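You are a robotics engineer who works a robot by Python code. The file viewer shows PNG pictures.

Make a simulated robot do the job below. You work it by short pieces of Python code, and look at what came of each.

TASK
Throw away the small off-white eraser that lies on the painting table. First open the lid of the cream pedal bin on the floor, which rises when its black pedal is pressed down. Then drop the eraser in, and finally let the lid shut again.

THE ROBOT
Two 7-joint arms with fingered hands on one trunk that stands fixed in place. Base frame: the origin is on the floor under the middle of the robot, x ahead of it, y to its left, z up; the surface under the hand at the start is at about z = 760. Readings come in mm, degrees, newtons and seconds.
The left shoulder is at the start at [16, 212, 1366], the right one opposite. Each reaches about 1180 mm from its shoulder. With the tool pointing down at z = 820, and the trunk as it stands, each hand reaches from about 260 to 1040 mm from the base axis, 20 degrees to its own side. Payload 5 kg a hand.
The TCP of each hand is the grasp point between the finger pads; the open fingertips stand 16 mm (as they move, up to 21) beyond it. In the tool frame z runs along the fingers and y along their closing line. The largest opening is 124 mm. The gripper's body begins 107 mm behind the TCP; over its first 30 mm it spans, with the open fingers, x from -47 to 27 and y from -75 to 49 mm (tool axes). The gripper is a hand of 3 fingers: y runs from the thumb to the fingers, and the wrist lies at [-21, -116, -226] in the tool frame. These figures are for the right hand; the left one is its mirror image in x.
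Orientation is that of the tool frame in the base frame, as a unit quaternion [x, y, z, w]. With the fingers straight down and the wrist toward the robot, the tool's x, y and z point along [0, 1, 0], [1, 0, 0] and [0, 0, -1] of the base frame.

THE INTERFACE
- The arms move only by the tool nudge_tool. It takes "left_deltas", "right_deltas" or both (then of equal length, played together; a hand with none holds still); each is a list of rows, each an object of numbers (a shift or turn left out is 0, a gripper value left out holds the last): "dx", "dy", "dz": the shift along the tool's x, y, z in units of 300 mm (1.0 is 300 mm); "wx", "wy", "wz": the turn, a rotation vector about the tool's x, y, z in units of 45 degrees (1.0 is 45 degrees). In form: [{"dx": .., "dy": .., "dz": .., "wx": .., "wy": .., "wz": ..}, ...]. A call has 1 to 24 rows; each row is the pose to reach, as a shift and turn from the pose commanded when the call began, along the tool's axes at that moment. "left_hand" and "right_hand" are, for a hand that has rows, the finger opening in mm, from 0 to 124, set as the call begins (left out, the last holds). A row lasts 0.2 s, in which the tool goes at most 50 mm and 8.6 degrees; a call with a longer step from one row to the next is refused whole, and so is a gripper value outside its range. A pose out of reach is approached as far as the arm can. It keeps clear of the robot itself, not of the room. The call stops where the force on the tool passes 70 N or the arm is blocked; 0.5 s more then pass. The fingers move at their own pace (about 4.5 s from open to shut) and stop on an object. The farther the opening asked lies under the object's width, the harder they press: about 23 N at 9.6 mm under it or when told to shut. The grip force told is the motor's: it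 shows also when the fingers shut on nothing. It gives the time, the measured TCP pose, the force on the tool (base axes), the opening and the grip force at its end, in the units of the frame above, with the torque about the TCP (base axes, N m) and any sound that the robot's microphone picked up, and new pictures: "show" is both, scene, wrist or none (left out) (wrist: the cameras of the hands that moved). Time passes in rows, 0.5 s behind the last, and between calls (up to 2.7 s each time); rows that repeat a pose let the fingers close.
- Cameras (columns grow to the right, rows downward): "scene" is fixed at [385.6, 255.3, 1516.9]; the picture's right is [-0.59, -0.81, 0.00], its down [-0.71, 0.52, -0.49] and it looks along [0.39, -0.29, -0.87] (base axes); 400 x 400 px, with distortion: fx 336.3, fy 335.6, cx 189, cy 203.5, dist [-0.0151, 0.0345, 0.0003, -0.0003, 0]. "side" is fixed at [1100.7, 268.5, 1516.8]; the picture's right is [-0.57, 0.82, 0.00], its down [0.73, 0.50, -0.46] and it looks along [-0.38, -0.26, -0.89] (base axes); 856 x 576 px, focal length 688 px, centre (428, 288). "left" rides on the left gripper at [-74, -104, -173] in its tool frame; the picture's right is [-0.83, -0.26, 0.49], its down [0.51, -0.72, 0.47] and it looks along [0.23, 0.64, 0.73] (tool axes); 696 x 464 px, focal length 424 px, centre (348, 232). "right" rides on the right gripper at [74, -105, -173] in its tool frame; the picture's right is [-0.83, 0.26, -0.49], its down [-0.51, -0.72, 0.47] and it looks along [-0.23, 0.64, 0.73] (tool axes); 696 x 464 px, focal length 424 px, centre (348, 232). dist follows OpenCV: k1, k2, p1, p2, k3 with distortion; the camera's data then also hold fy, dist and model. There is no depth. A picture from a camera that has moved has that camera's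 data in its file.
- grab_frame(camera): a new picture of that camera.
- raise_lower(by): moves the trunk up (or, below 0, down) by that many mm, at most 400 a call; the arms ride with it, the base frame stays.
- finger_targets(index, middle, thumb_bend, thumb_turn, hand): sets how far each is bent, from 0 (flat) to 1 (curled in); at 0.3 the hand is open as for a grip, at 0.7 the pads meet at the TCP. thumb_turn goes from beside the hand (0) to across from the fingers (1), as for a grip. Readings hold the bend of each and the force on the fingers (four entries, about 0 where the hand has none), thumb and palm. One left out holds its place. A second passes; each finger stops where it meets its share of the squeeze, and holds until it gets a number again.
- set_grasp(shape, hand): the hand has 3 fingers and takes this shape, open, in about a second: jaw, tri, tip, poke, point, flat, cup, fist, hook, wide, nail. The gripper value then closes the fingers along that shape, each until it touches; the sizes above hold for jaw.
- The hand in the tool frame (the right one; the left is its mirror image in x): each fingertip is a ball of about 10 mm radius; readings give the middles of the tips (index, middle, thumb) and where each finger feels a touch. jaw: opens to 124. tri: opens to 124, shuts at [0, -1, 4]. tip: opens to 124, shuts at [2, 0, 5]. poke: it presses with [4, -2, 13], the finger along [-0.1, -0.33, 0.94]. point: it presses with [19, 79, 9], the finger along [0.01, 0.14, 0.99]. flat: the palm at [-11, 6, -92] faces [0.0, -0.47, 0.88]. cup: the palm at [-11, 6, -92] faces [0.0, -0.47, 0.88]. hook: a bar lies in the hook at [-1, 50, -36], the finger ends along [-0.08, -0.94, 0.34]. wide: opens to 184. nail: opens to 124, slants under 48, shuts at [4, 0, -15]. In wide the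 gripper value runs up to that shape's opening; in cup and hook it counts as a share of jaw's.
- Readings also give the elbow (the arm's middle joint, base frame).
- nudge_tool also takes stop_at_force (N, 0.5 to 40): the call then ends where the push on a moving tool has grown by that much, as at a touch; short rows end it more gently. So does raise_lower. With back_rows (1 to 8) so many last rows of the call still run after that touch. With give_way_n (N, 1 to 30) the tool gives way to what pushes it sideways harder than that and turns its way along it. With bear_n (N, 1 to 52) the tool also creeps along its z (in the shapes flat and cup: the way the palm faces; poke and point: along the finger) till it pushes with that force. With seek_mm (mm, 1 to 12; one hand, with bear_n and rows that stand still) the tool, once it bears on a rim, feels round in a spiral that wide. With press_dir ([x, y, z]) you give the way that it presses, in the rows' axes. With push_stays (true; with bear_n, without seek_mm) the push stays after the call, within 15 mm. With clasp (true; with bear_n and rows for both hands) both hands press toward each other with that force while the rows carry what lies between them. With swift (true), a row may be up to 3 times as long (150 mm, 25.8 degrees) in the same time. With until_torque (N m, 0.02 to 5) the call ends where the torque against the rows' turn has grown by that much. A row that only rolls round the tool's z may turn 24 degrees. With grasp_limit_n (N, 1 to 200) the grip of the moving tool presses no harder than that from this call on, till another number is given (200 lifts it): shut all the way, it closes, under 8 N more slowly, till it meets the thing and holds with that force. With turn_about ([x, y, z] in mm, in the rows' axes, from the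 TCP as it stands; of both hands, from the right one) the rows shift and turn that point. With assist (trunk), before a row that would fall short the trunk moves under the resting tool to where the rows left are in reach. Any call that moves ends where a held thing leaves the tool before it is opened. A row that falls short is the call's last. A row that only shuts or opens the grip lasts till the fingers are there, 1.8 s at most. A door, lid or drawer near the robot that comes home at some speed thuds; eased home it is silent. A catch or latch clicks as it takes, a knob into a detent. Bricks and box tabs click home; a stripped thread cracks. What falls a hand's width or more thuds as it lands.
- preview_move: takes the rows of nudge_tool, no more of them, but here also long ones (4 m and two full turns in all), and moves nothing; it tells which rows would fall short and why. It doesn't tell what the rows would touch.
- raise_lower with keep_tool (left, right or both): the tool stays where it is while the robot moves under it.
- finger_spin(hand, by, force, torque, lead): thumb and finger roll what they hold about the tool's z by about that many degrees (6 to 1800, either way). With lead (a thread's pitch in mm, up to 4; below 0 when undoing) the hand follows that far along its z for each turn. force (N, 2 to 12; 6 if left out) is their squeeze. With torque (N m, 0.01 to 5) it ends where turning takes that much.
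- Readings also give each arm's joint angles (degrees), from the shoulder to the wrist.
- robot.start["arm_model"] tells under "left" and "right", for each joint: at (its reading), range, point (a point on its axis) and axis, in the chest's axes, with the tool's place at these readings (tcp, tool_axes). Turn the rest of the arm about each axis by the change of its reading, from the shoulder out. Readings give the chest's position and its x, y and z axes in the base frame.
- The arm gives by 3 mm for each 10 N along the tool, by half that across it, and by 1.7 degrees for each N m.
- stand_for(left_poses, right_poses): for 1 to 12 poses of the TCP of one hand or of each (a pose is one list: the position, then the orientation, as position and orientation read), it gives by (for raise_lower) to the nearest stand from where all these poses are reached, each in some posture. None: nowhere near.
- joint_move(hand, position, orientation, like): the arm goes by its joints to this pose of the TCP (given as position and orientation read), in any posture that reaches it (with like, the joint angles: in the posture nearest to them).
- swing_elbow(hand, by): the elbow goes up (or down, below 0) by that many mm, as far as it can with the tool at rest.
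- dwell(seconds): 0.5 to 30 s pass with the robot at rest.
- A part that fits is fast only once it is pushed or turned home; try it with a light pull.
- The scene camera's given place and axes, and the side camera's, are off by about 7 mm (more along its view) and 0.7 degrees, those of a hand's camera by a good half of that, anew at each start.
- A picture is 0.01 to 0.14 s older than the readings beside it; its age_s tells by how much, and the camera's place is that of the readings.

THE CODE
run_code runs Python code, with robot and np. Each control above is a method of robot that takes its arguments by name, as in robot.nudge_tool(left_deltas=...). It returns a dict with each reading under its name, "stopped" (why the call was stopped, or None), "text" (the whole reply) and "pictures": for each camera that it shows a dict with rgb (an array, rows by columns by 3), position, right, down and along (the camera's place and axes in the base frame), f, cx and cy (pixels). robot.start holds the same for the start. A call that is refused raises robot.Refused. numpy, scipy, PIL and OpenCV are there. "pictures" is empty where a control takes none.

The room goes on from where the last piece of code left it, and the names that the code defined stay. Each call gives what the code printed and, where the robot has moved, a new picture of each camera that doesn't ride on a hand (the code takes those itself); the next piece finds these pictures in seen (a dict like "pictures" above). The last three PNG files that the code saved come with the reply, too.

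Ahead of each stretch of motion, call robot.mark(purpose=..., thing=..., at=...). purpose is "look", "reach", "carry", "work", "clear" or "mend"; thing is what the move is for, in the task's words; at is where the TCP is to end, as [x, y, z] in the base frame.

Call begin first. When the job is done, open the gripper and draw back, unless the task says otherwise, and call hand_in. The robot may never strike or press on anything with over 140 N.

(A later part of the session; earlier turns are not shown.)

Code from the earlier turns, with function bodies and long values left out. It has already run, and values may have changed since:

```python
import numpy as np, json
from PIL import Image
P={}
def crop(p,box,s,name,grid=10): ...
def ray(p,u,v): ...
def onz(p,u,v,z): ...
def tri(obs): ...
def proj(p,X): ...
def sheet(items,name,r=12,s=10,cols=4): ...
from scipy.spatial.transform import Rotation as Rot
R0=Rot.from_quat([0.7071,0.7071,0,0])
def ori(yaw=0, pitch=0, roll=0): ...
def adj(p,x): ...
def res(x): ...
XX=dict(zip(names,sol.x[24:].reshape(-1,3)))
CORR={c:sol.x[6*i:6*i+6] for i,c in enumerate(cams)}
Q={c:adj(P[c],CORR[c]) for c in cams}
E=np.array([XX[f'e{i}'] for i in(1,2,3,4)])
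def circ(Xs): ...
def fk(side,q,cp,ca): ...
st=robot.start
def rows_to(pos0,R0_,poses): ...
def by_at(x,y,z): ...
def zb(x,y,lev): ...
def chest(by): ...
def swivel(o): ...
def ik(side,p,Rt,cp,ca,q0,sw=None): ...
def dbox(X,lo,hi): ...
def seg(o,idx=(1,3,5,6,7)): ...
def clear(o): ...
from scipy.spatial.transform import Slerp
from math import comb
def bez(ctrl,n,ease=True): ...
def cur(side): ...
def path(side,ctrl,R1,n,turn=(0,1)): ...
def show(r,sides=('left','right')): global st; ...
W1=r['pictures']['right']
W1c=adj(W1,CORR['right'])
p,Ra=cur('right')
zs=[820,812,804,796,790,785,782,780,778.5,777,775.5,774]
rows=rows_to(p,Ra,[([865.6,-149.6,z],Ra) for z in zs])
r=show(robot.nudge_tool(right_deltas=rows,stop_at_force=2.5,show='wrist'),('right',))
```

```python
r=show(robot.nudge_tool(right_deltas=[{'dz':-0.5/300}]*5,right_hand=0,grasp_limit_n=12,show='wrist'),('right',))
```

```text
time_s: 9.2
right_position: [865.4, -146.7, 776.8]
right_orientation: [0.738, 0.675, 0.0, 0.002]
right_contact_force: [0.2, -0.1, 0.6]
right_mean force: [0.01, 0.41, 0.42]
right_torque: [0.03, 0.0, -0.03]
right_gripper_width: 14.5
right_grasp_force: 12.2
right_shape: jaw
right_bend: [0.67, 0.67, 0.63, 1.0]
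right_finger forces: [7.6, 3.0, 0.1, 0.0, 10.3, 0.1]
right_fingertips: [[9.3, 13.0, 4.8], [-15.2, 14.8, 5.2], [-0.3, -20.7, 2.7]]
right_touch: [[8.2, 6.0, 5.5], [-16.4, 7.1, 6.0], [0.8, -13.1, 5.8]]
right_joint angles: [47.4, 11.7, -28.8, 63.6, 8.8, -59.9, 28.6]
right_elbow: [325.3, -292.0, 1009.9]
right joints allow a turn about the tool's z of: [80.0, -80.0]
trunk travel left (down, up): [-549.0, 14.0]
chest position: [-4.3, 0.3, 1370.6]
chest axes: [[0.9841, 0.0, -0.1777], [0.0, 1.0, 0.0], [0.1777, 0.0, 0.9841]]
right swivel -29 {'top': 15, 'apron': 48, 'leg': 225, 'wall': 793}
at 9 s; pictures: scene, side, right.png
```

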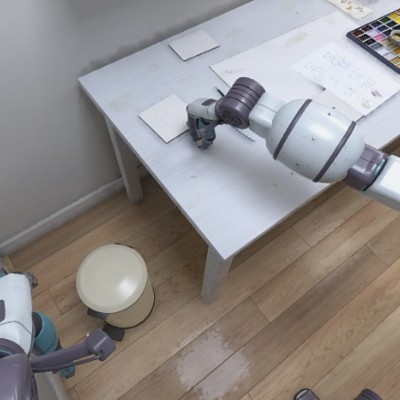

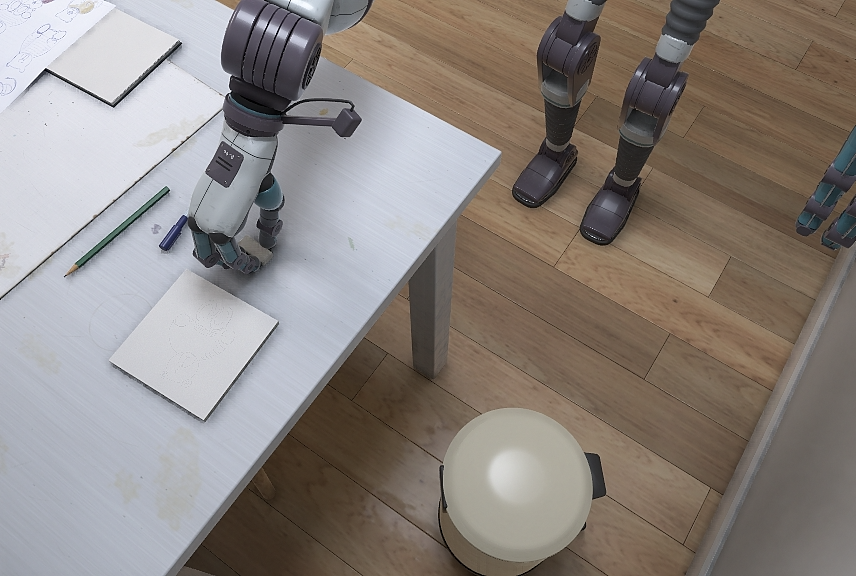

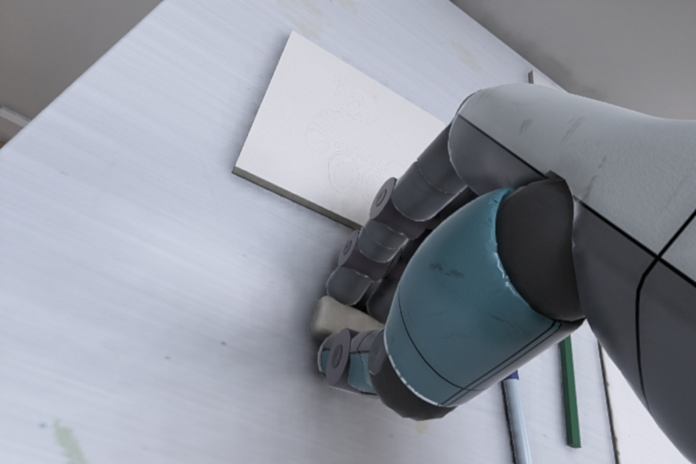

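```python
def sim(side,q,steps):
    q=np.array(q,float);out=[]
    for p,Rt,cp,ca in steps:
        q,e,o=ik(side,np.array(p,float),Rt,cp,ca,q);out.append((q,e,o))
    return out
def lin(p0,Ra,p1,Rb,b0,b1,n=10):
    sl=Slerp([0,1],Rot.concatenate([Ra,Rb]))
    return [(np.array(p0)*(1-u)+np.array(p1)*u,sl(u),*chest(b0*(1-u)+b1*u)) for u in np.arange(1,n+1)/n]
def rep(out,k=2):
    for i,(q,e,o) in enumerate(out):
        if i%k==k-1:print('  ',i,'e',round(e,1),'sw',round(swivel(o)),q.round(0),'el',o[3].round(0),'wr',o[5].round(0),clear(o))
rep(sim('right',robot.start['right_joint angles'],lin(robot.start['right_position'],R0,[865,-147,777],ori(-5.2),0,0)),10)
D=-470
for pw,Rw in [([630,190,480],ori(10,35)),([640,200,500],ori(0,30))]:
    print(pw)
    ph=np.array(pw)+[0,0,-D]
    steps=lin([865,-147,840],ori(-5.2),ph,Rw,0,0)+lin(ph,Rw,pw,Rw,0,D)+lin(pw,Rw,[805,268,420],ori(0,35),D,D,4)
    rep(sim('right',st['right_joint angles'],steps))
pw=[610,400,190];Rw=ori(-5,25);ph=np.array(pw)+[0,0,-D]
steps=lin(st['left_position'],R0,ph,Rw,0,0)+lin(ph,Rw,pw,Rw,0,D)+lin(pw,Rw,[725,383,20],ori(-15,25,-8),D,D,4)
rep(sim('left',st['left_joint angles'],steps))
```

```text
9 e 0.0 sw -26 [ 47.  10. -26.  64.   7. -60.  27.] el [ 322. -281. 1004.] wr [ 748. -158. 1003.] {'top': 14, 'apron': 47, 'leg': 224, 'wall': 792}
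[630, 190, 480]
   1 e 0.0 sw -27 [ 42.  12. -30.  84.   3. -68.  33.] el [ 289. -296.  982.] wr [ 675.  -98. 1071.] {'top': 99, 'apron': 132, 'leg': 212, 'wall': 725}
   3 e 0.0 sw -25 [ 37.  11. -34.  94.  -4. -67.  37.] el [ 252. -281.  955.] wr [ 605.  -40. 1074.] {'top': 121, 'apron': 154, 'leg': 195, 'wall': 657}
   5 e 0.0 sw -22 [ 32.   8. -38. 101. -14. -66.  40.] el [ 220. -259.  936.] wr [ 537.   18. 1075.] {'top': 147, 'apron': 188, 'leg': 203, 'wall': 590}
   7 e 0.0 sw -19 [ 29.   5. -44. 106. -24. -64.  43.] el [ 191. -232.  921.] wr [ 473.   74. 1072.] {'top': 194, 'apron': 239, 'leg': 242, 'wall': 522}
   9 e 0.0 sw -15 [ 26.   2. -49. 107. -35. -61.  46.] el [ 165. -202.  911.] wr [ 413.  130. 1068.] {'top': 253, 'apron': 299, 'leg': 301, 'wall': 455}
   11 e 0.0 sw -13 [ 26.   2. -50. 110. -37. -62.  45.] el [ 169. -201.  809.] wr [413. 130. 974.] {'top': 194, 'apron': 238, 'leg': 241, 'wall': 455}
   13 e 0.0 sw -10 [ 26.   2. -51. 113. -39. -63.  45.] el [ 173. -200.  708.] wr [413. 130. 880.] {'top': 153, 'apron': 197, 'leg': 199, 'wall': 455}
   15 e 0.0 sw -7 [ 26.   2. -52. 116. -41. -63.  44.] el [ 175. -199.  608.] wr [413. 130. 786.] {'top': 140, 'apron': 180, 'leg': 183, 'wall': 455}
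   17 e 0.0 sw -5 [ 27.   2. -53. 118. -44. -64.  43.] el [ 177. -198.  510.] wr [413. 130. 692.] {'top': 155, 'apron': 180, 'leg': 183, 'wall': 455}
   19 e 0.0 sw -2 [ 27.   2. -54. 120. -46. -64.  43.] el [ 178. -197.  413.] wr [413. 130. 598.] {'top': 206, 'apron': 200, 'leg': 183, 'wall': 455}
   21 e 0.0 sw -2 [ 33.  -6. -50. 105. -50. -61.  49.] el [ 233. -138.  424.] wr [496. 188. 568.] {'top': 233, 'apron': 219, 'leg': 197, 'wall': 416}
   23 e 0.0 sw -3 [ 41. -13. -47.  87. -54. -59.  58.] el [295. -81. 452.] wr [581. 247. 538.] {'top': 254, 'apron': 221, 'leg': 175, 'wall': 377}
[640, 200, 500]
   1 e 0.0 sw -27 [ 43.  11. -30.  83.   2. -70.  34.] el [ 295. -289.  985.] wr [ 680.  -90. 1078.] {'top': 103, 'apron': 136, 'leg': 216, 'wall': 723}
   3 e 0.0 sw -24 [ 38.   9. -34.  93.  -7. -72.  39.] el [ 266. -266.  961.] wr [ 614.  -22. 1088.] {'top': 129, 'apron': 162, 'leg': 204, 'wall': 653}
   5 e 0.0 sw -22 [ 35.   6. -39.  99. -16. -74.  44.] el [ 242. -236.  945.] wr [ 549.   45. 1097.] {'top': 160, 'apron': 202, 'leg': 217, 'wall': 584}
   7 e 0.0 sw -19 [ 33.   2. -45. 103. -27. -75.  47.] el [ 222. -201.  934.] wr [ 487.  112. 1103.] {'top': 212, 'apron': 257, 'leg': 261, 'wall': 514}
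   9 e 0.0 sw -16 [ 31.  -3. -52. 104. -37. -76.  51.] el [ 206. -162.  930.] wr [ 427.  179. 1107.] {'top': 274, 'apron': 320, 'leg': 322, 'wall': 445}
   11 e 0.0 sw -14 [ 32.  -3. -53. 107. -39. -77.  50.] el [ 213. -161.  826.] wr [ 427.  179. 1013.] {'top': 213, 'apron': 257, 'leg': 260, 'wall': 445}
   13 e 0.0 sw -12 [ 32.  -3. -54. 110. -41. -78.  49.] el [ 219. -160.  723.] wr [427. 179. 919.] {'top': 180, 'apron': 218, 'leg': 221, 'wall': 445}
   15 e 0.0 sw -10 [ 33.  -3. -55. 113. -44. -79.  48.] el [ 224. -159.  622.] wr [427. 179. 825.] {'top': 167, 'apron': 203, 'leg': 206, 'wall': 445}
   17 e 0.0 sw -7 [ 33.  -3. -56. 115. -46. -80.  48.] el [ 228. -157.  521.] wr [427. 179. 731.] {'top': 172, 'apron': 203, 'leg': 206, 'wall': 445}
   19 e 0.0 sw -5 [ 33.  -3. -57. 117. -49. -81.  47.] el [ 232. -156.  422.] wr [427. 179. 637.] {'top': 206, 'apron': 214, 'leg': 206, 'wall': 445}
   21 e 0.0 sw -8 [ 39.  -5. -55. 103. -48. -72.  54.] el [ 279. -137.  435.] wr [504. 213. 588.] {'top': 228, 'apron': 214, 'leg': 191, 'wall': 411}
   23 e 0.0 sw -12 [ 46.  -9. -53.  87. -50. -64.  62.] el [ 329. -109.  457.] wr [581. 247. 538.] {'top': 245, 'apron': 206, 'leg': 154, 'wall': 377}
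   1 e 0.0 sw 47 [ 10.  41.   0. 121.  32. -73.  20.] el [  48.  528. 1008.] wr [ 447.  402. 1153.] {'top': 398, 'apron': 441, 'leg': 444, 'wall': 117}
   3 e 0.0 sw 47 [  4.  38.   0. 116.  28. -59.  16.] el [ 12. 507. 989.] wr [ 436.  411. 1070.] {'top': 378, 'apron': 419, 'leg': 421, 'wall': 138}
   5 e 0.0 sw 47 [  1.  35.  -1. 108.  25. -44.  12.] el [-11. 487. 975.] wr [427. 420. 987.] {'top': 370, 'apron': 407, 'leg': 409, 'wall': 158}
   7 e 0.0 sw 48 [  0.  33.  -4.  99.  25. -29.   8.] el [-18. 471. 965.] wr [419. 429. 902.] {'top': 374, 'apron': 406, 'leg': 409, 'wall': 174}
   9 e 0.0 sw 52 [  2.  33.  -9.  87.  27. -13.   5.] el [ -6. 465. 960.] wr [412. 439. 815.] {'top': 386, 'apron': 412, 'leg': 415, 'wall': 180}
   11 e 0.0 sw 54 [  2.  33.  -7.  90.  26. -13.   5.] el [ -5. 465. 868.] wr [412. 439. 721.] {'top': 408, 'apron': 419, 'leg': 415, 'wall': 180}
   13 e 0.0 sw 55 [  1.  32.  -5.  93.  26. -12.   5.] el [ -4. 465. 777.] wr [412. 439. 627.] {'top': 438, 'apron': 442, 'leg': 415, 'wall': 180}
   15 e 0.0 sw 57 [  0.  32.  -3.  96.  25. -12.   5.] el [ -2. 465. 687.] wr [412. 439. 533.] {'top': 477, 'apron': 475, 'leg': 415, 'wall': 180}
   17 e 0.0 sw 59 [  0.  32.  -2.  98.  25. -11.   5.] el [ -0. 464. 599.] wr [412. 439. 439.] {'top': 518, 'apron': 515, 'leg': 415, 'wall': 181}
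   19 e 0.0 sw 61 [ -0.  32.  -0. 100.  25. -10.   5.] el [  3. 464. 512.] wr [412. 439. 345.] {'top': 461, 'apron': 513, 'leg': 415, 'wall': 181}
   21 e 0.0 sw 77 [ 17.  42. -25.  79.  30.   5.  13.] el [127. 518. 524.] wr [478. 463. 259.] {'top': 461, 'apron': 513, 'leg': 407, 'wall': 127}
   23 e 0.0 sw 91 [ 40.  38. -54.  49.  22.  24.  34.] el [269. 486. 516.] wr [547. 485. 171.] {'top': 453, 'apron': 502, 'leg': 405, 'wall': 159}
at 9 s; pictures: none, as the robot has not moved
```

```python
rr=path('right',[[865,-147,910],[800,-40,970],[640,200,970]],ori(3,33),22,turn=(0.15,1))
ll=path('left',[[610,400,665]],ori(-5,22),22)
print(robot.preview_move(right_deltas=rr,left_deltas=ll)['text'])
robot.mark(purpose='carry',thing='small off-white eraser',at=[640,200,970])
r=show(robot.nudge_tool(right_deltas=rr,left_deltas=ll,show='wrist'))
```

```text
every row is in reach
left fingertips at the last pose, as now bent (base frame): [[676.0, 385.0, 688.0], [679.0, 410.0, 687.0], [544.0, 406.0, 636.0]]
right fingertips at the last pose, as now bent (base frame): [[655.0, 208.0, 975.0], [658.0, 184.0, 976.0], [626.0, 198.0, 958.0]]
time_s: 14.1
left_position: [608.8, 400.1, 665.1]
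left_orientation: [0.723, 0.664, 0.127, 0.14]
left_contact_force: [0.7, 0.7, -1.1]
left_torque: [0.03, 0.0, 0.02]
left_gripper_width: 123.6
left_grasp_force: 0.0
left_shape: jaw
left_bend: [0.3, 0.3, 0.3, 0.97]
left_finger forces: [0.1, 0.0, 0.0, 0.1, 0.0, 0.0]
left_fingertips: [[-9.6, 70.2, 4.6], [16.4, 72.4, 4.3], [0.1, -71.3, 2.5]]
left_joint angles: [2.6, 32.7, -8.1, 88.7, 28.4, -18.2, 4.0]
left_elbow: [-0.7, 465.2, 958.9]
right_position: [641.9, 199.7, 971.8]
right_orientation: [0.659, 0.697, 0.204, 0.196]
right_contact_force: [1.1, -0.8, -0.4]
right_torque: [0.01, -0.02, 0.0]
right_gripper_width: 14.3
right_grasp_force: 12.1
right_shape: jaw
right_bend: [0.67, 0.67, 0.63, 1.0]
right_finger forces: [8.2, 2.8, 0.0, 0.0, 10.4, 0.0]
right_fingertips: [[9.3, 13.0, 4.8], [-15.2, 14.8, 5.2], [1.3, -21.1, 2.6]]
right_touch: [[9.3, 5.7, 5.7], [-15.4, 6.8, 6.3], [0.5, -13.6, 5.4]]
right_joint angles: [36.2, 3.2, -58.1, 105.2, -33.8, -76.2, 56.6]
right_elbow: [243.2, -209.8, 943.8]
left joints allow a turn about the tool's z of: [20.0, -130.0]
right joints allow a turn about the tool's z of: [90.0, -290.0]
trunk travel left (down, up): [-549.0, 14.0]
chest position: [-4.4, 0.1, 1370.8]
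chest axes: [[0.9843, 0.0, -0.1766], [0.0, 1.0, 0.0001], [0.1766, -0.0001, 0.9843]]
left swivel 51 {'top': 385, 'apron': 412, 'leg': 415, 'wall': 179}
right swivel -26 {'top': 276, 'apron': 322, 'leg': 324, 'wall': 446}
at 14 s; pictures: scene, side, right.png, left.png
```

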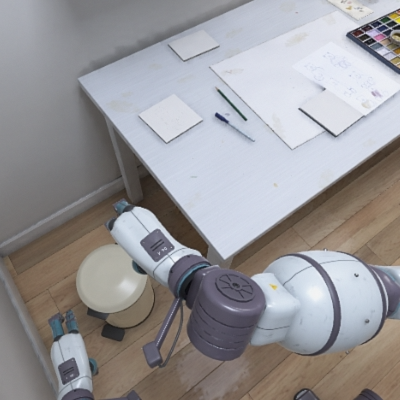

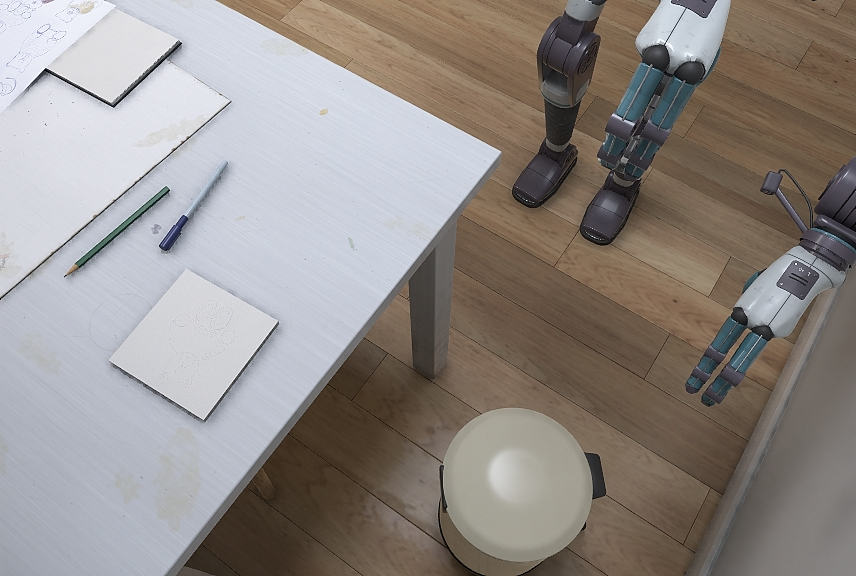

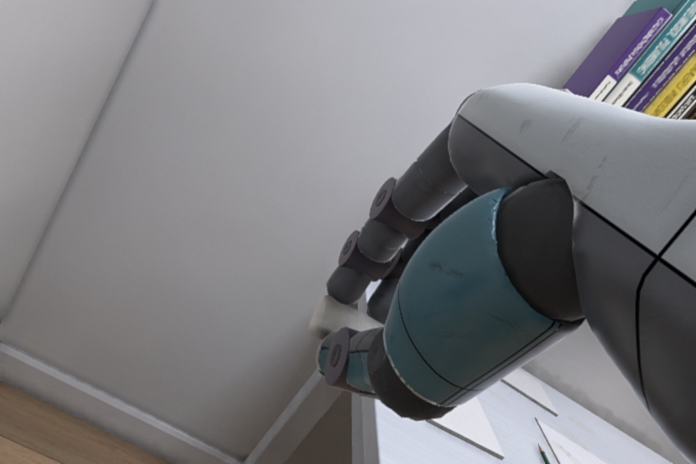

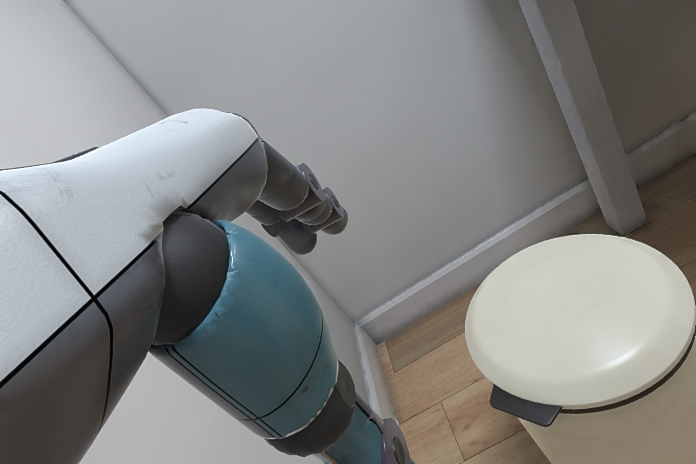

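```python
L1=r['pictures']['left']
robot.mark(purpose='reach',thing='black pedal of the bin',at=[727,381,50])
r=show(robot.set_grasp(shape='poke',hand='left'),('left',))
r=show(robot.raise_lower(by=-280))
L2=robot.grab_frame(camera='left')['pictures']['left'];Image.fromarray(L2['rgb']).save('left.png')
```

```text
time_s: 15.7
left_position: [608.7, 400.3, 665.4]
left_orientation: [0.723, 0.664, 0.128, 0.141]
left_contact_force: [0.0, 0.3, 0.0]
left_torque: [-0.03, -0.04, -0.02]
left_gripper_width: 0.3
left_grasp_force: 0.0
left_shape: poke
left_bend: [0.67, 0.92, 1.0, 0.94]
left_finger forces: [0.0, 0.0, 0.0, 0.1, 0.0, 0.1]
left_fingertips: [[-2.5, 7.7, 6.5], [13.4, -3.7, -54.4], [-14.3, 0.4, -45.9]]
left_joint angles: [2.6, 32.7, -8.1, 88.7, 28.4, -18.2, 4.0]
left_elbow: [-0.7, 465.2, 958.9]
trunk travel left (down, up): [-549.0, 14.0]
chest position: [-4.5, 0.3, 1370.8]
chest axes: [[0.9843, 0.0, -0.1766], [0.0, 1.0, 0.0], [0.1766, 0.0, 0.9843]]
left swivel 51 {'top': 385, 'apron': 412, 'leg': 415, 'wall': 179}
time_s: 19.6
left_position: [610.9, 398.5, 384.7]
left_orientation: [0.724, 0.664, 0.128, 0.14]
left_contact_force: [-0.8, 0.1, 0.5]
left_torque: [0.0, 0.0, 0.0]
left_gripper_width: 0.3
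left_grasp_force: 0.0
left_shape: poke
left_bend: [0.7, 0.93, 1.0, 1.0]
left_finger forces: [0.0, 0.0, 0.0, 0.0, 0.1, 0.0]
left_fingertips: [[-3.7, 2.5, 4.4], [12.9, -4.1, -56.4], [-9.0, -4.4, -49.5]]
left_joint angles: [17.2, 34.0, -3.9, 97.9, 22.6, -16.6, 10.0]
left_elbow: [2.8, 477.8, 691.4]
right_position: [642.0, 198.3, 692.0]
right_orientation: [0.66, 0.696, 0.207, 0.192]
right_contact_force: [0.3, -0.3, 0.0]
right_torque: [0.0, 0.0, -0.01]
right_gripper_width: 14.3
right_grasp_force: 12.1
right_shape: jaw
right_bend: [0.67, 0.67, 0.63, 1.0]
right_finger forces: [8.6, 2.7, 0.0, 0.0, 11.0, 0.0]
right_fingertips: [[8.1, 13.5, 4.9], [-16.6, 15.7, 4.6], [0.6, -20.9, 2.4]]
right_touch: [[8.3, 6.3, 6.1], [-15.7, 7.0, 5.9], [1.2, -13.5, 4.6]]
right_joint angles: [51.1, 0.7, -56.9, 114.2, -42.0, -77.4, 50.3]
right_elbow: [240.9, -184.5, 624.1]
trunk travel left (down, up): [-269.0, 294.0]
chest position: [84.9, 0.6, 1092.9]
chest axes: [[0.8046, 0.0, -0.5938], [0.0, 1.0, 0.0], [0.5938, 0.0, 0.8046]]
left swivel 58 {'top': 469, 'apron': 470, 'leg': 416, 'wall': 167}
right swivel -14 {'top': 159, 'apron': 197, 'leg': 200, 'wall': 446}
at 20 s; pictures: scene, side, left.png
```

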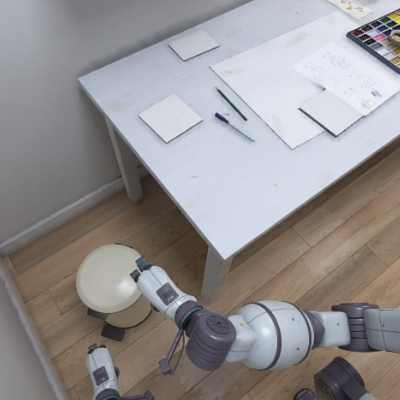

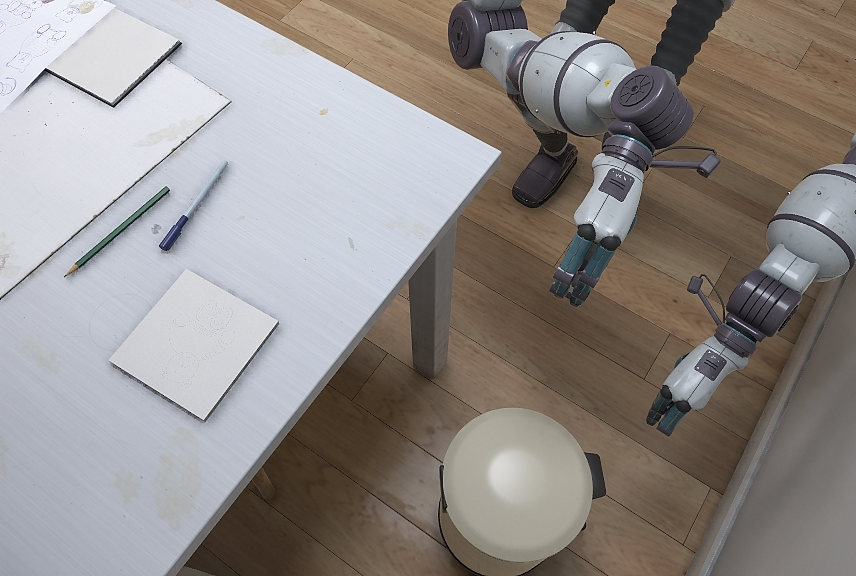

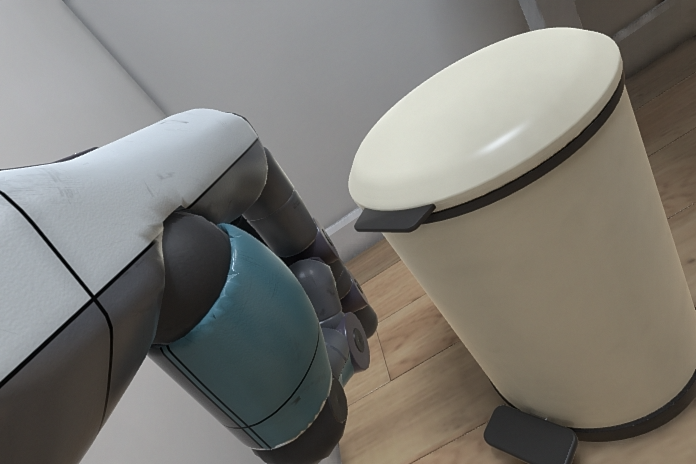

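```python
r=show(robot.raise_lower(by=-200))
L3=robot.grab_frame(camera='left')['pictures']['left'];Image.fromarray(L3['rgb']).save('left.png')
R3=robot.grab_frame(camera='right')['pictures']['right'];Image.fromarray(R3['rgb']).save('right.png')
```

```text
time_s: 22.6
left_position: [611.0, 399.1, 186.0]
left_orientation: [0.724, 0.664, 0.128, 0.14]
left_contact_force: [-1.1, 0.1, -0.2]
left_torque: [0.01, 0.0, 0.0]
left_gripper_width: 0.3
left_grasp_force: 0.0
left_shape: poke
left_bend: [0.7, 0.93, 1.0, 1.0]
left_finger forces: [0.0, 0.0, 0.0, 0.0, 0.1, 0.0]
left_fingertips: [[-3.7, 2.5, 4.4], [12.9, -4.1, -56.4], [-9.0, -4.4, -49.5]]
left_joint angles: [18.8, 34.4, -0.1, 104.6, 19.8, -15.8, 12.8]
left_elbow: [8.3, 481.1, 501.0]
right_position: [642.3, 199.7, 493.3]
right_orientation: [0.66, 0.696, 0.208, 0.191]
right_contact_force: [-0.9, 0.5, 0.1]
right_torque: [-0.02, 0.02, 0.0]
right_gripper_width: 14.3
right_grasp_force: 12.0
right_shape: jaw
right_bend: [0.67, 0.67, 0.63, 1.0]
right_finger forces: [8.6, 2.9, 0.1, 0.0, 10.8, 0.1]
right_fingertips: [[8.1, 13.5, 4.9], [-16.6, 15.7, 4.6], [0.6, -20.9, 2.4]]
right_touch: [[7.8, 6.6, 6.1], [-15.9, 7.1, 5.5], [0.9, -14.5, 5.7]]
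right_joint angles: [58.0, 0.9, -60.9, 120.1, -46.0, -81.9, 49.2]
right_elbow: [267.5, -188.9, 397.2]
trunk travel left (down, up): [-69.0, 494.0]
chest position: [145.2, -0.0, 881.1]
chest axes: [[0.6862, 0.0, -0.7274], [0.0, 1.0, 0.0], [0.7274, 0.0, 0.6862]]
left swivel 63 {'top': 449, 'apron': 500, 'leg': 415, 'wall': 163}
right swivel -12 {'top': 207, 'apron': 210, 'leg': 200, 'wall': 446}
at 23 s; pictures: scene, side, left.png, right.png
```

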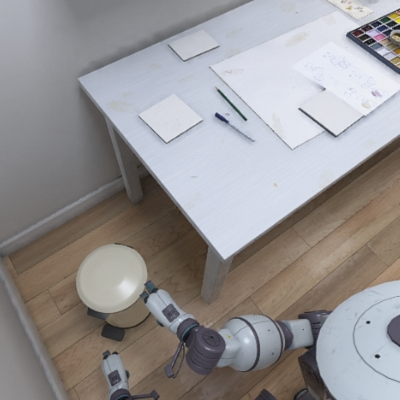

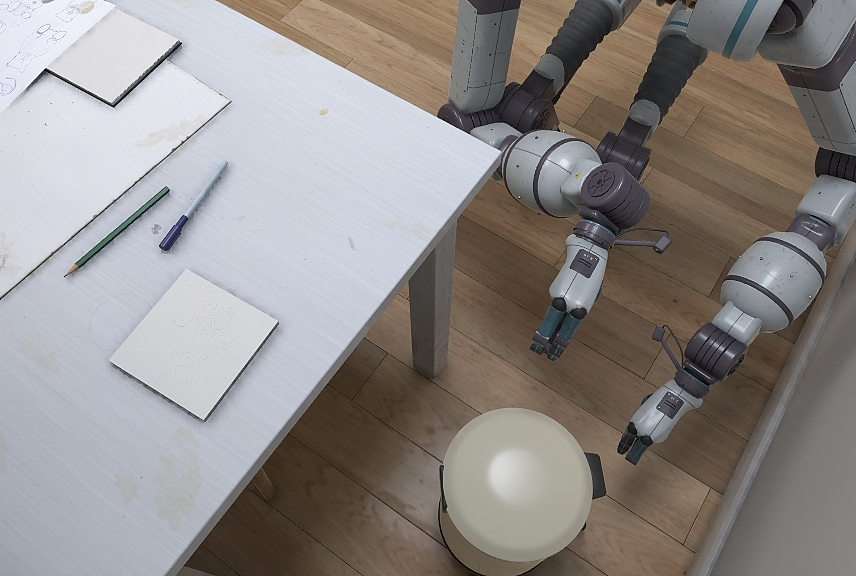

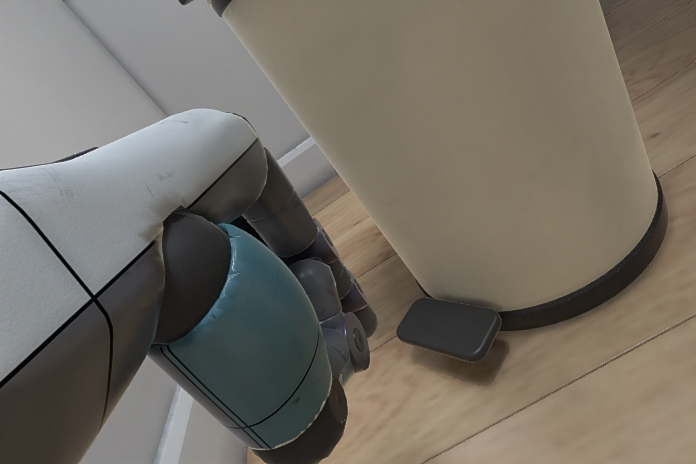

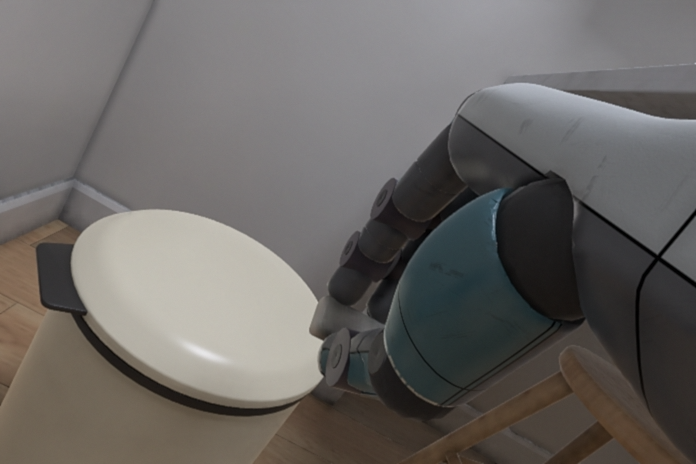

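```python
def adjh(p,c):
    # carry the start correction in the camera's own axes
    B0=np.array([P[c][k] for k in('right','down','along')]);B1=np.array([p[k] for k in('right','down','along')])
    T=B1.T@B0
    return adj(p,np.r_[T@CORR[c][:3],T@CORR[c][3:]])
L2c,L3c,R3c=adjh(L2,'left'),adjh(L3,'left'),adjh(R3,'right')
crop(L3,(385,280,525,390),7,'a.png')
crop(L2,(470,390,600,464),7,'b.png')
print('out-left',tri([(L3c,393,336),(L2c,481,440),(Q['left'],505.3,394)]))
print('in-left',tri([(L3c,417,296),(L2c,498,402),(Q['left'],513,375.5)]))
print('in-right',tri([(L3c,504,310),(L2c,580,431),(Q['left'],552,395.5)]))
print('out-right',tri([(L3c,477,361),(Q['left'],544.3,414)]))
print('tabA',tri([(L2c,352,227),(R3c,35,243),(Q['side'],606,495.5)]))
print('tabB',tri([(L2c,414,229),(R3c,41,306),(Q['side'],598.7,453)]))
print('base',circ([onz(L3c,u,v,0) for u,v in [(505,331),(560,322),(610,298),(645,268),(668,215)]]))
```

```text
out-left (array([754.3, 424.6,  36.6]), [0.5, 0.9, 0.6])
in-left (array([785.4, 386.5,  37.4]), [0.8, 0.9, 0.5])
in-right (array([709.4, 327.2,  39.1]), [1.0, 0.9, 1.8])
out-right (array([681.5, 365.9,  35.1]), [0.5, 0.5])
tabA (array([759.5, 393.2, 355.7]), [1.2, 1.5, 0.4])
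tabB (array([704.4, 350.4, 355.4]), [2.1, 2.0, 0.1])
base (array([826.24, 258.36]), np.float64(126.6818559855783))
at 23 s; pictures: a.png, b.png
```

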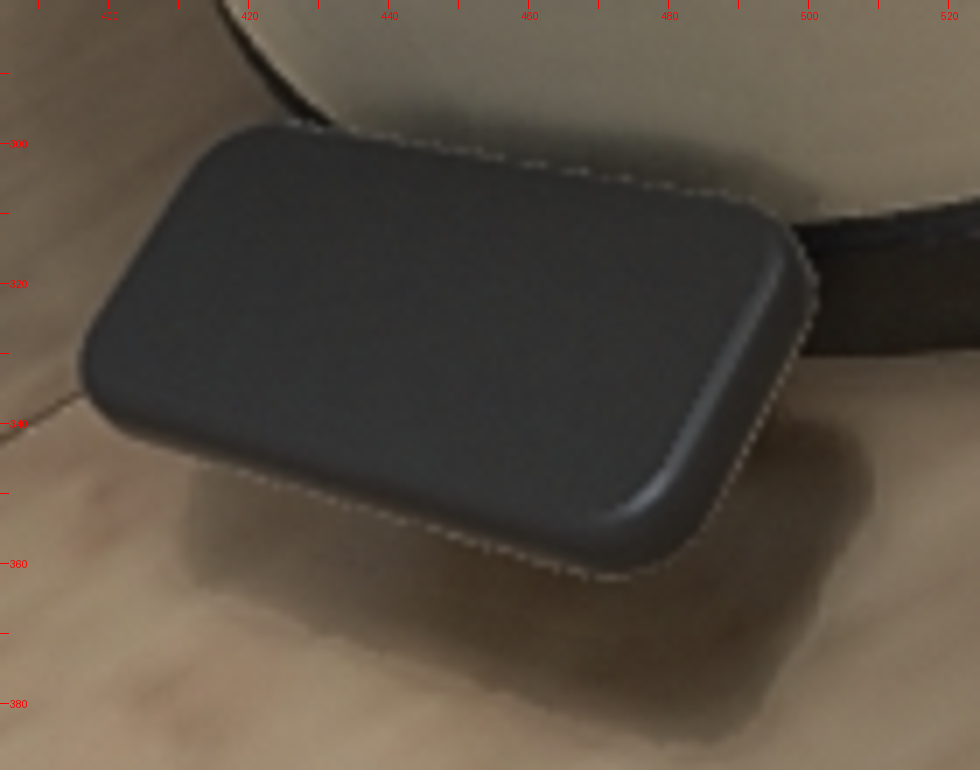

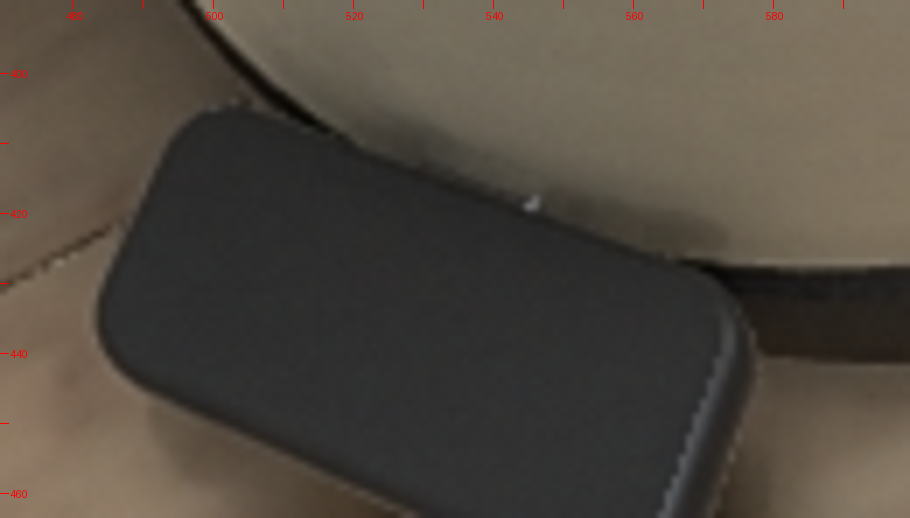

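```python
Rp=ori(-10,25,-7);tipL=np.array([-3.7,2.5,4.4])
tgt=np.array([730,379.5,68])-Rp.apply(tipL);print(tgt)
def simrows(side,ctrl,R1,n=8):
    p0,Ra=cur(side);X,u=bez([p0]+list(ctrl),n,False);sl=Slerp([0,1],Rot.concatenate([Ra,R1]))
    out=sim(side,st[side+'_joint angles'],[(x,sl(a),st['chest position'],st['chest axes']) for x,a in zip(X,u)]);rep(out,1);return out
ctrl=[[690,392,150],tgt+[-3,2,40],tgt]
out=simrows('left',ctrl,Rp)
ll=path('left',ctrl,Rp,12)
pv=robot.preview_move(left_deltas=ll+rows_to(*cur('left'),[(tgt-[0,0,55],Rp)]))['text'];print(pv)
if min(clear(o)['wall'] for _,_,o in out)>105 and pv.startswith('every'):
    robot.mark(purpose='reach',thing='black pedal of the bin',at=[float(v) for v in tgt])
    r=show(robot.nudge_tool(left_deltas=ll,show='wrist'),('left',))
```

```text
[726.87 384.33  70.49]
   0 e 0.0 sw 64 [ 22.  36.  -3. 101.  22. -14.  13.] el [ 30. 490. 498.] wr [441. 441. 341.] {'top': 449, 'apron': 500, 'leg': 412, 'wall': 155}
   1 e 0.0 sw 65 [ 25.  37.  -6.  98.  23. -12.  13.] el [ 53. 499. 497.] wr [460. 445. 329.] {'top': 449, 'apron': 500, 'leg': 410, 'wall': 146}
   2 e 0.0 sw 66 [ 29.  39. -10.  94.  25. -10.  13.] el [ 78. 507. 497.] wr [478. 448. 316.] {'top': 449, 'apron': 500, 'leg': 409, 'wall': 138}
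   3 e 0.0 sw 68 [ 33.  40. -14.  90.  27.  -7.  14.] el [103. 514. 498.] wr [495. 452. 302.] {'top': 449, 'apron': 500, 'leg': 408, 'wall': 131}
   4 e 0.0 sw 70 [ 37.  42. -19.  86.  29.  -4.  14.] el [129. 520. 500.] wr [511. 455. 285.] {'top': 449, 'apron': 500, 'leg': 407, 'wall': 125}
   5 e 0.0 sw 73 [ 41.  43. -25.  81.  30.   0.  16.] el [156. 524. 502.] wr [525. 459. 266.] {'top': 449, 'apron': 500, 'leg': 407, 'wall': 121}
   6 e 0.0 sw 77 [ 45.  43. -31.  76.  31.   4.  18.] el [181. 525. 504.] wr [535. 463. 245.] {'top': 449, 'apron': 500, 'leg': 407, 'wall': 120}
   7 e 0.0 sw 80 [ 49.  43. -37.  71.  31.   9.  20.] el [203. 523. 504.] wr [540. 467. 222.] {'top': 449, 'apron': 500, 'leg': 406, 'wall': 122}
every row is in reach
left fingertips at the last pose, as now bent (base frame): [[729.0, 380.0, 12.0], [704.0, 409.0, 62.0], [701.0, 387.0, 59.0]]
time_s: 25.3
left_position: [725.4, 386.3, 71.2]
left_orientation: [0.754, 0.617, 0.094, 0.205]
left_contact_force: [-1.0, 0.2, 0.0]
left_torque: [0.01, 0.0, 0.0]
left_gripper_width: 0.3
left_grasp_force: 0.1
left_shape: poke
left_bend: [0.7, 0.93, 1.0, 1.0]
left_finger forces: [0.0, 0.0, 0.1, 0.0, 0.1, 0.0]
left_fingertips: [[-3.7, 2.5, 4.4], [12.9, -4.1, -56.4], [-9.0, -4.4, -49.5]]
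left_joint angles: [48.7, 43.2, -36.6, 71.2, 32.0, 9.1, 19.0]
left_elbow: [203.4, 523.7, 504.0]
left joints allow a turn about the tool's z of: [270.0, -40.0]
trunk travel left (down, up): [-69.0, 494.0]
chest position: [145.3, -0.0, 881.0]
chest axes: [[0.6861, 0.0, -0.7275], [0.0, 1.0, 0.0], [0.7275, 0.0, 0.6861]]
left swivel 81 {'top': 449, 'apron': 500, 'leg': 408, 'wall': 121}
at 25 s; pictures: scene, side, left.png
```

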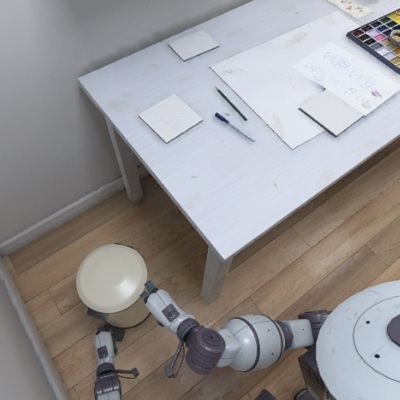

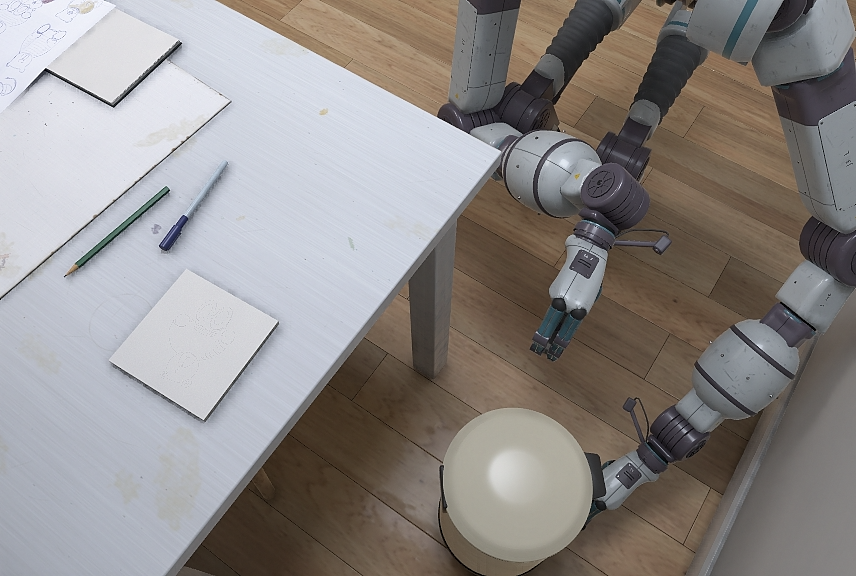

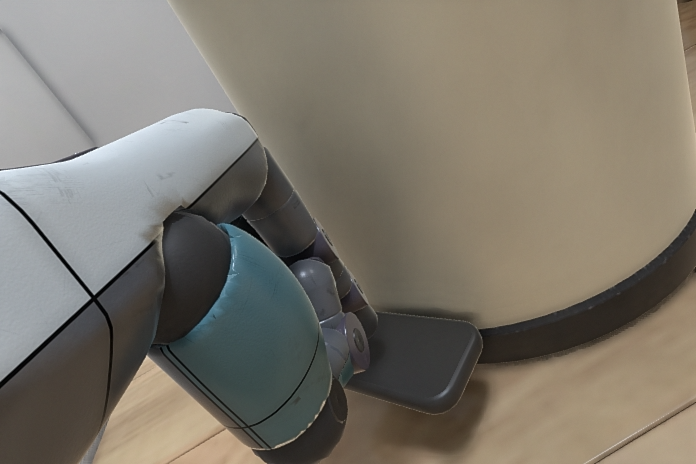

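```python
L4=r['pictures']['left']
p,Ra=cur('left')
zs=[67,62,57,53,50,47,44,41,38,35.5,33,31]
ll=rows_to(p,Ra,[([p[0]+1,p[1]-1.5,z],Ra) for z in zs])
robot.mark(purpose='work',thing='black pedal of the bin',at=[726,385,31])
r=show(robot.nudge_tool(left_deltas=ll,stop_at_force=25,show='wrist'),('left',))
R4=robot.grab_frame(camera='right')['pictures']['right'];Image.fromarray(R4['rgb']).save('right.png')
```

```text
time_s: 28.2
left_position: [730.0, 383.5, 35.0]
left_orientation: [0.754, 0.616, 0.095, 0.209]
left_contact_force: [-2.4, -2.0, 10.4]
left_torque: [-0.15, -0.11, 0.01]
left_gripper_width: 0.3
left_grasp_force: 0.1
left_shape: poke
left_bend: [0.71, 0.93, 1.0, 1.0]
left_finger forces: [10.3, 0.1, 0.0, 0.0, 0.0, 0.0]
left_fingertips: [[-3.3, 0.7, 4.1], [12.9, -4.1, -56.4], [-9.0, -4.4, -49.5]]
left_touch: [[-8.0, 4.1, 15.2], -, -]
left_joint angles: [52.7, 40.6, -41.7, 62.9, 30.7, 14.5, 21.3]
left_elbow: [223.1, 506.4, 491.6]
left joints allow a turn about the tool's z of: [270.0, -40.0]
trunk travel left (down, up): [-69.0, 494.0]
chest position: [143.9, 0.9, 881.4]
chest axes: [[0.6868, 0.0003, -0.7268], [0.0, 1.0, 0.0004], [0.7268, -0.0003, 0.6868]]
heard: click
left swivel 82 {'top': 451, 'apron': 501, 'leg': 407, 'wall': 139}
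at 28 s; pictures: scene, side, left.png, right.png
```

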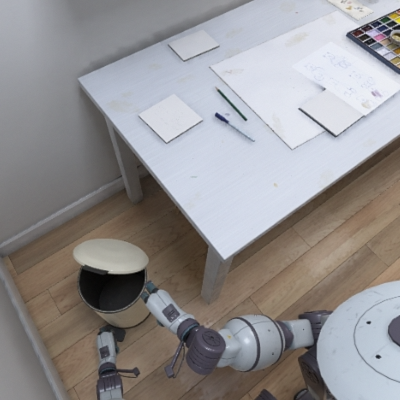

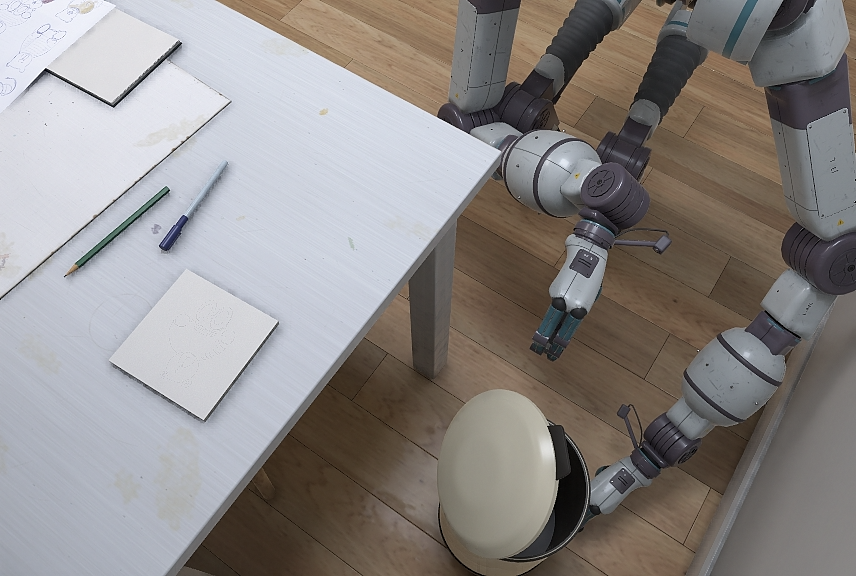

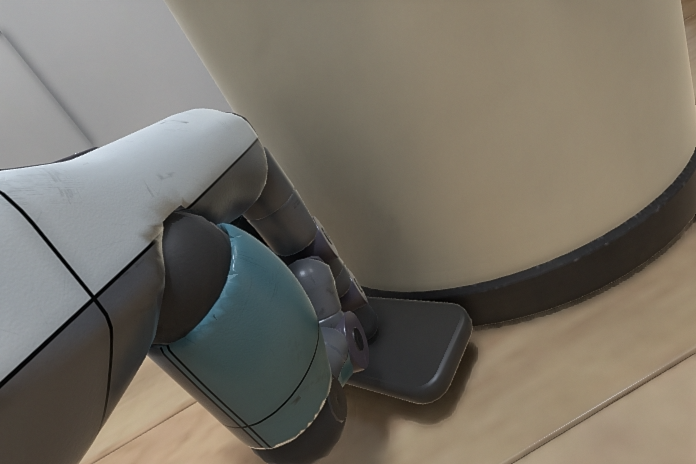

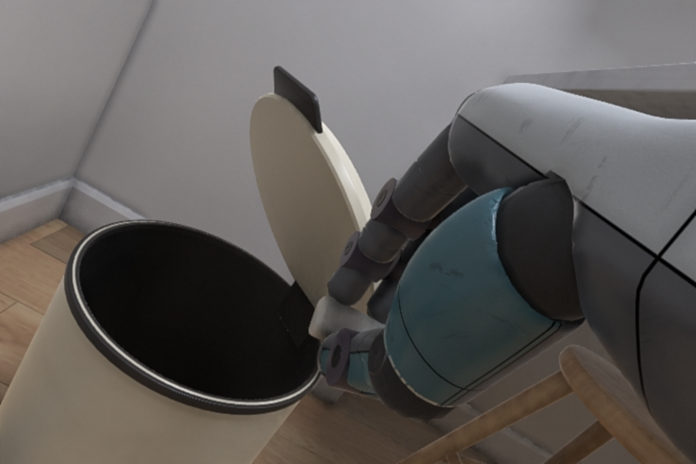

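```python
R4c=adjh(R4,'right');L5c=adjh(r['pictures']['left'],'left')
A=tri([(R4c,277,65),(Q['side'],572,475)]);B=tri([(R4c,318,94),(Q['side'],563,425)]);print(A,B)
nb=np.array([-0.615,0.788,0]);H=np.array([898,164,358.])
m=(A[0]+B[0])/2-H;print('lid angle',np.degrees(np.arctan2(m[2],m@nb)),np.linalg.norm(m))
for z in (15,20,25):print(z,onz(L5c,432,394,z),onz(L5c,471,303,z))
L4c=adjh(L4,'left');print(onz(L4c,442,400,40),onz(L4c,481,321,40))
g=robot.grab_frame(camera='right')['pictures']['right'];print(np.abs(g['rgb'].astype(int)-R4['rgb'])[60:200,240:340].mean())
crop(r['pictures']['left'],(320,260,520,440),5,'a.png')
```

```text
(array([822.6, 317.6, 560.6]), [2.8, 2.8]) (array([768.8, 274.9, 562.6]), [1.5, 1.5])
lid angle 50.61872860287904 263.4545738832408
15 [681.59 364.88  15.  ] [717.25 326.07  15.  ]
20 [676.91 364.84  20.  ] [711.28 327.43  20.  ]
25 [672.23 364.79  25.  ] [705.31 328.78  25.  ]
[681.99 364.41  40.  ] [710.4  327.94  40.  ]
2.757452380952381
at 28 s; pictures: a.png
```

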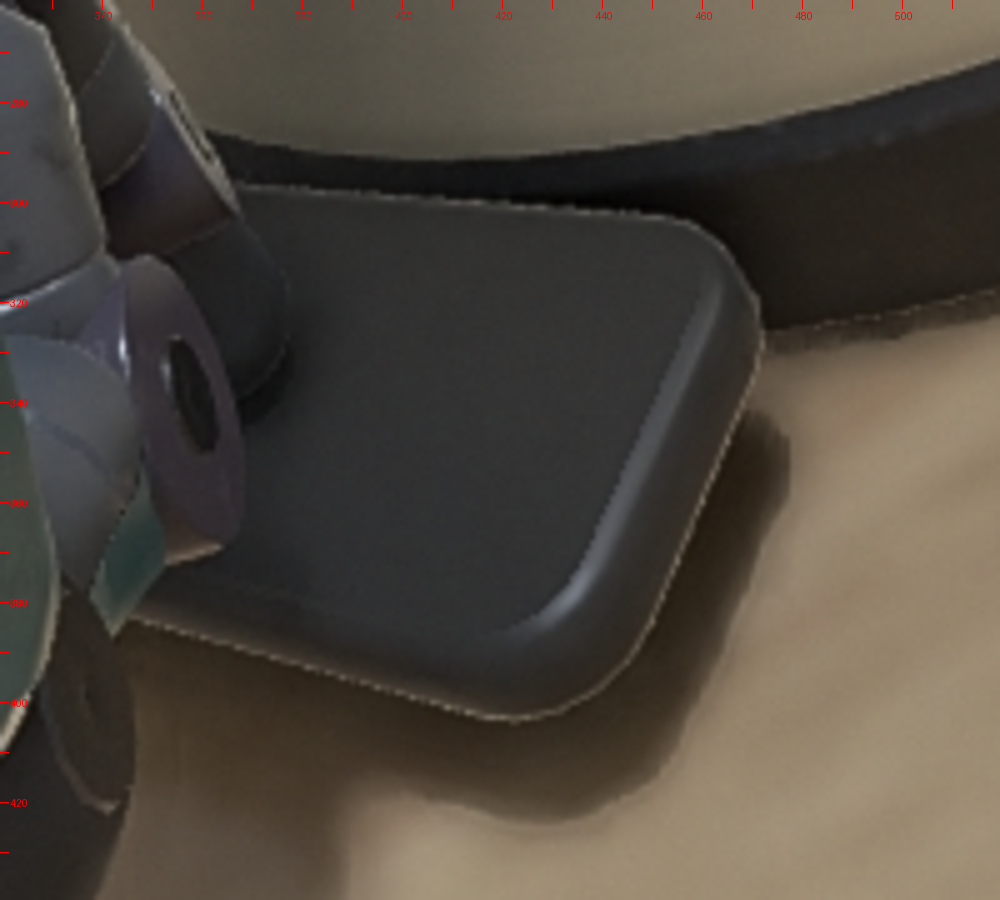

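```python
p,Ra=cur('left')
ll=rows_to(p,Ra,[(p-[0,0,d],Ra) for d in (1.5,3,4.5,6,7,8,9)])
robot.mark(purpose='work',thing='black pedal of the bin',at=[730,384,27])
r=show(robot.nudge_tool(left_deltas=ll,stop_at_force=6,show='both'),('left',))
R5=robot.grab_frame(camera='right')['pictures']['right'];Image.fromarray(R5['rgb']).save('right.png')
```

```text
time_s: 30.2
left_position: [728.9, 383.0, 26.1]
left_orientation: [0.753, 0.617, 0.097, 0.209]
left_contact_force: [0.3, 0.0, 9.8]
left_torque: [-0.05, -0.1, 0.0]
left_gripper_width: 0.3
left_grasp_force: 0.1
left_shape: poke
left_bend: [0.7, 0.93, 1.0, 1.0]
left_finger forces: [10.5, 0.1, 0.1, 0.0, 0.0, 0.0]
left_fingertips: [[-3.5, 1.6, 4.3], [12.9, -4.1, -56.4], [-8.6, -4.7, -49.9]]
left_touch: [[-6.5, 4.6, 13.0], -, -]
left_joint angles: [53.2, 39.8, -42.3, 61.1, 30.4, 15.5, 21.5]
left_elbow: [227.6, 503.6, 488.6]
left joints allow a turn about the tool's z of: [270.0, -40.0]
trunk travel left (down, up): [-69.0, 494.0]
chest position: [143.9, 0.9, 881.4]
chest axes: [[0.6868, 0.0003, -0.7268], [0.0, 1.0, 0.0004], [0.7268, -0.0003, 0.6868]]
left swivel 82 {'top': 450, 'apron': 501, 'leg': 406, 'wall': 145}
at 30 s; pictures: scene, side, left.png, right.png
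```

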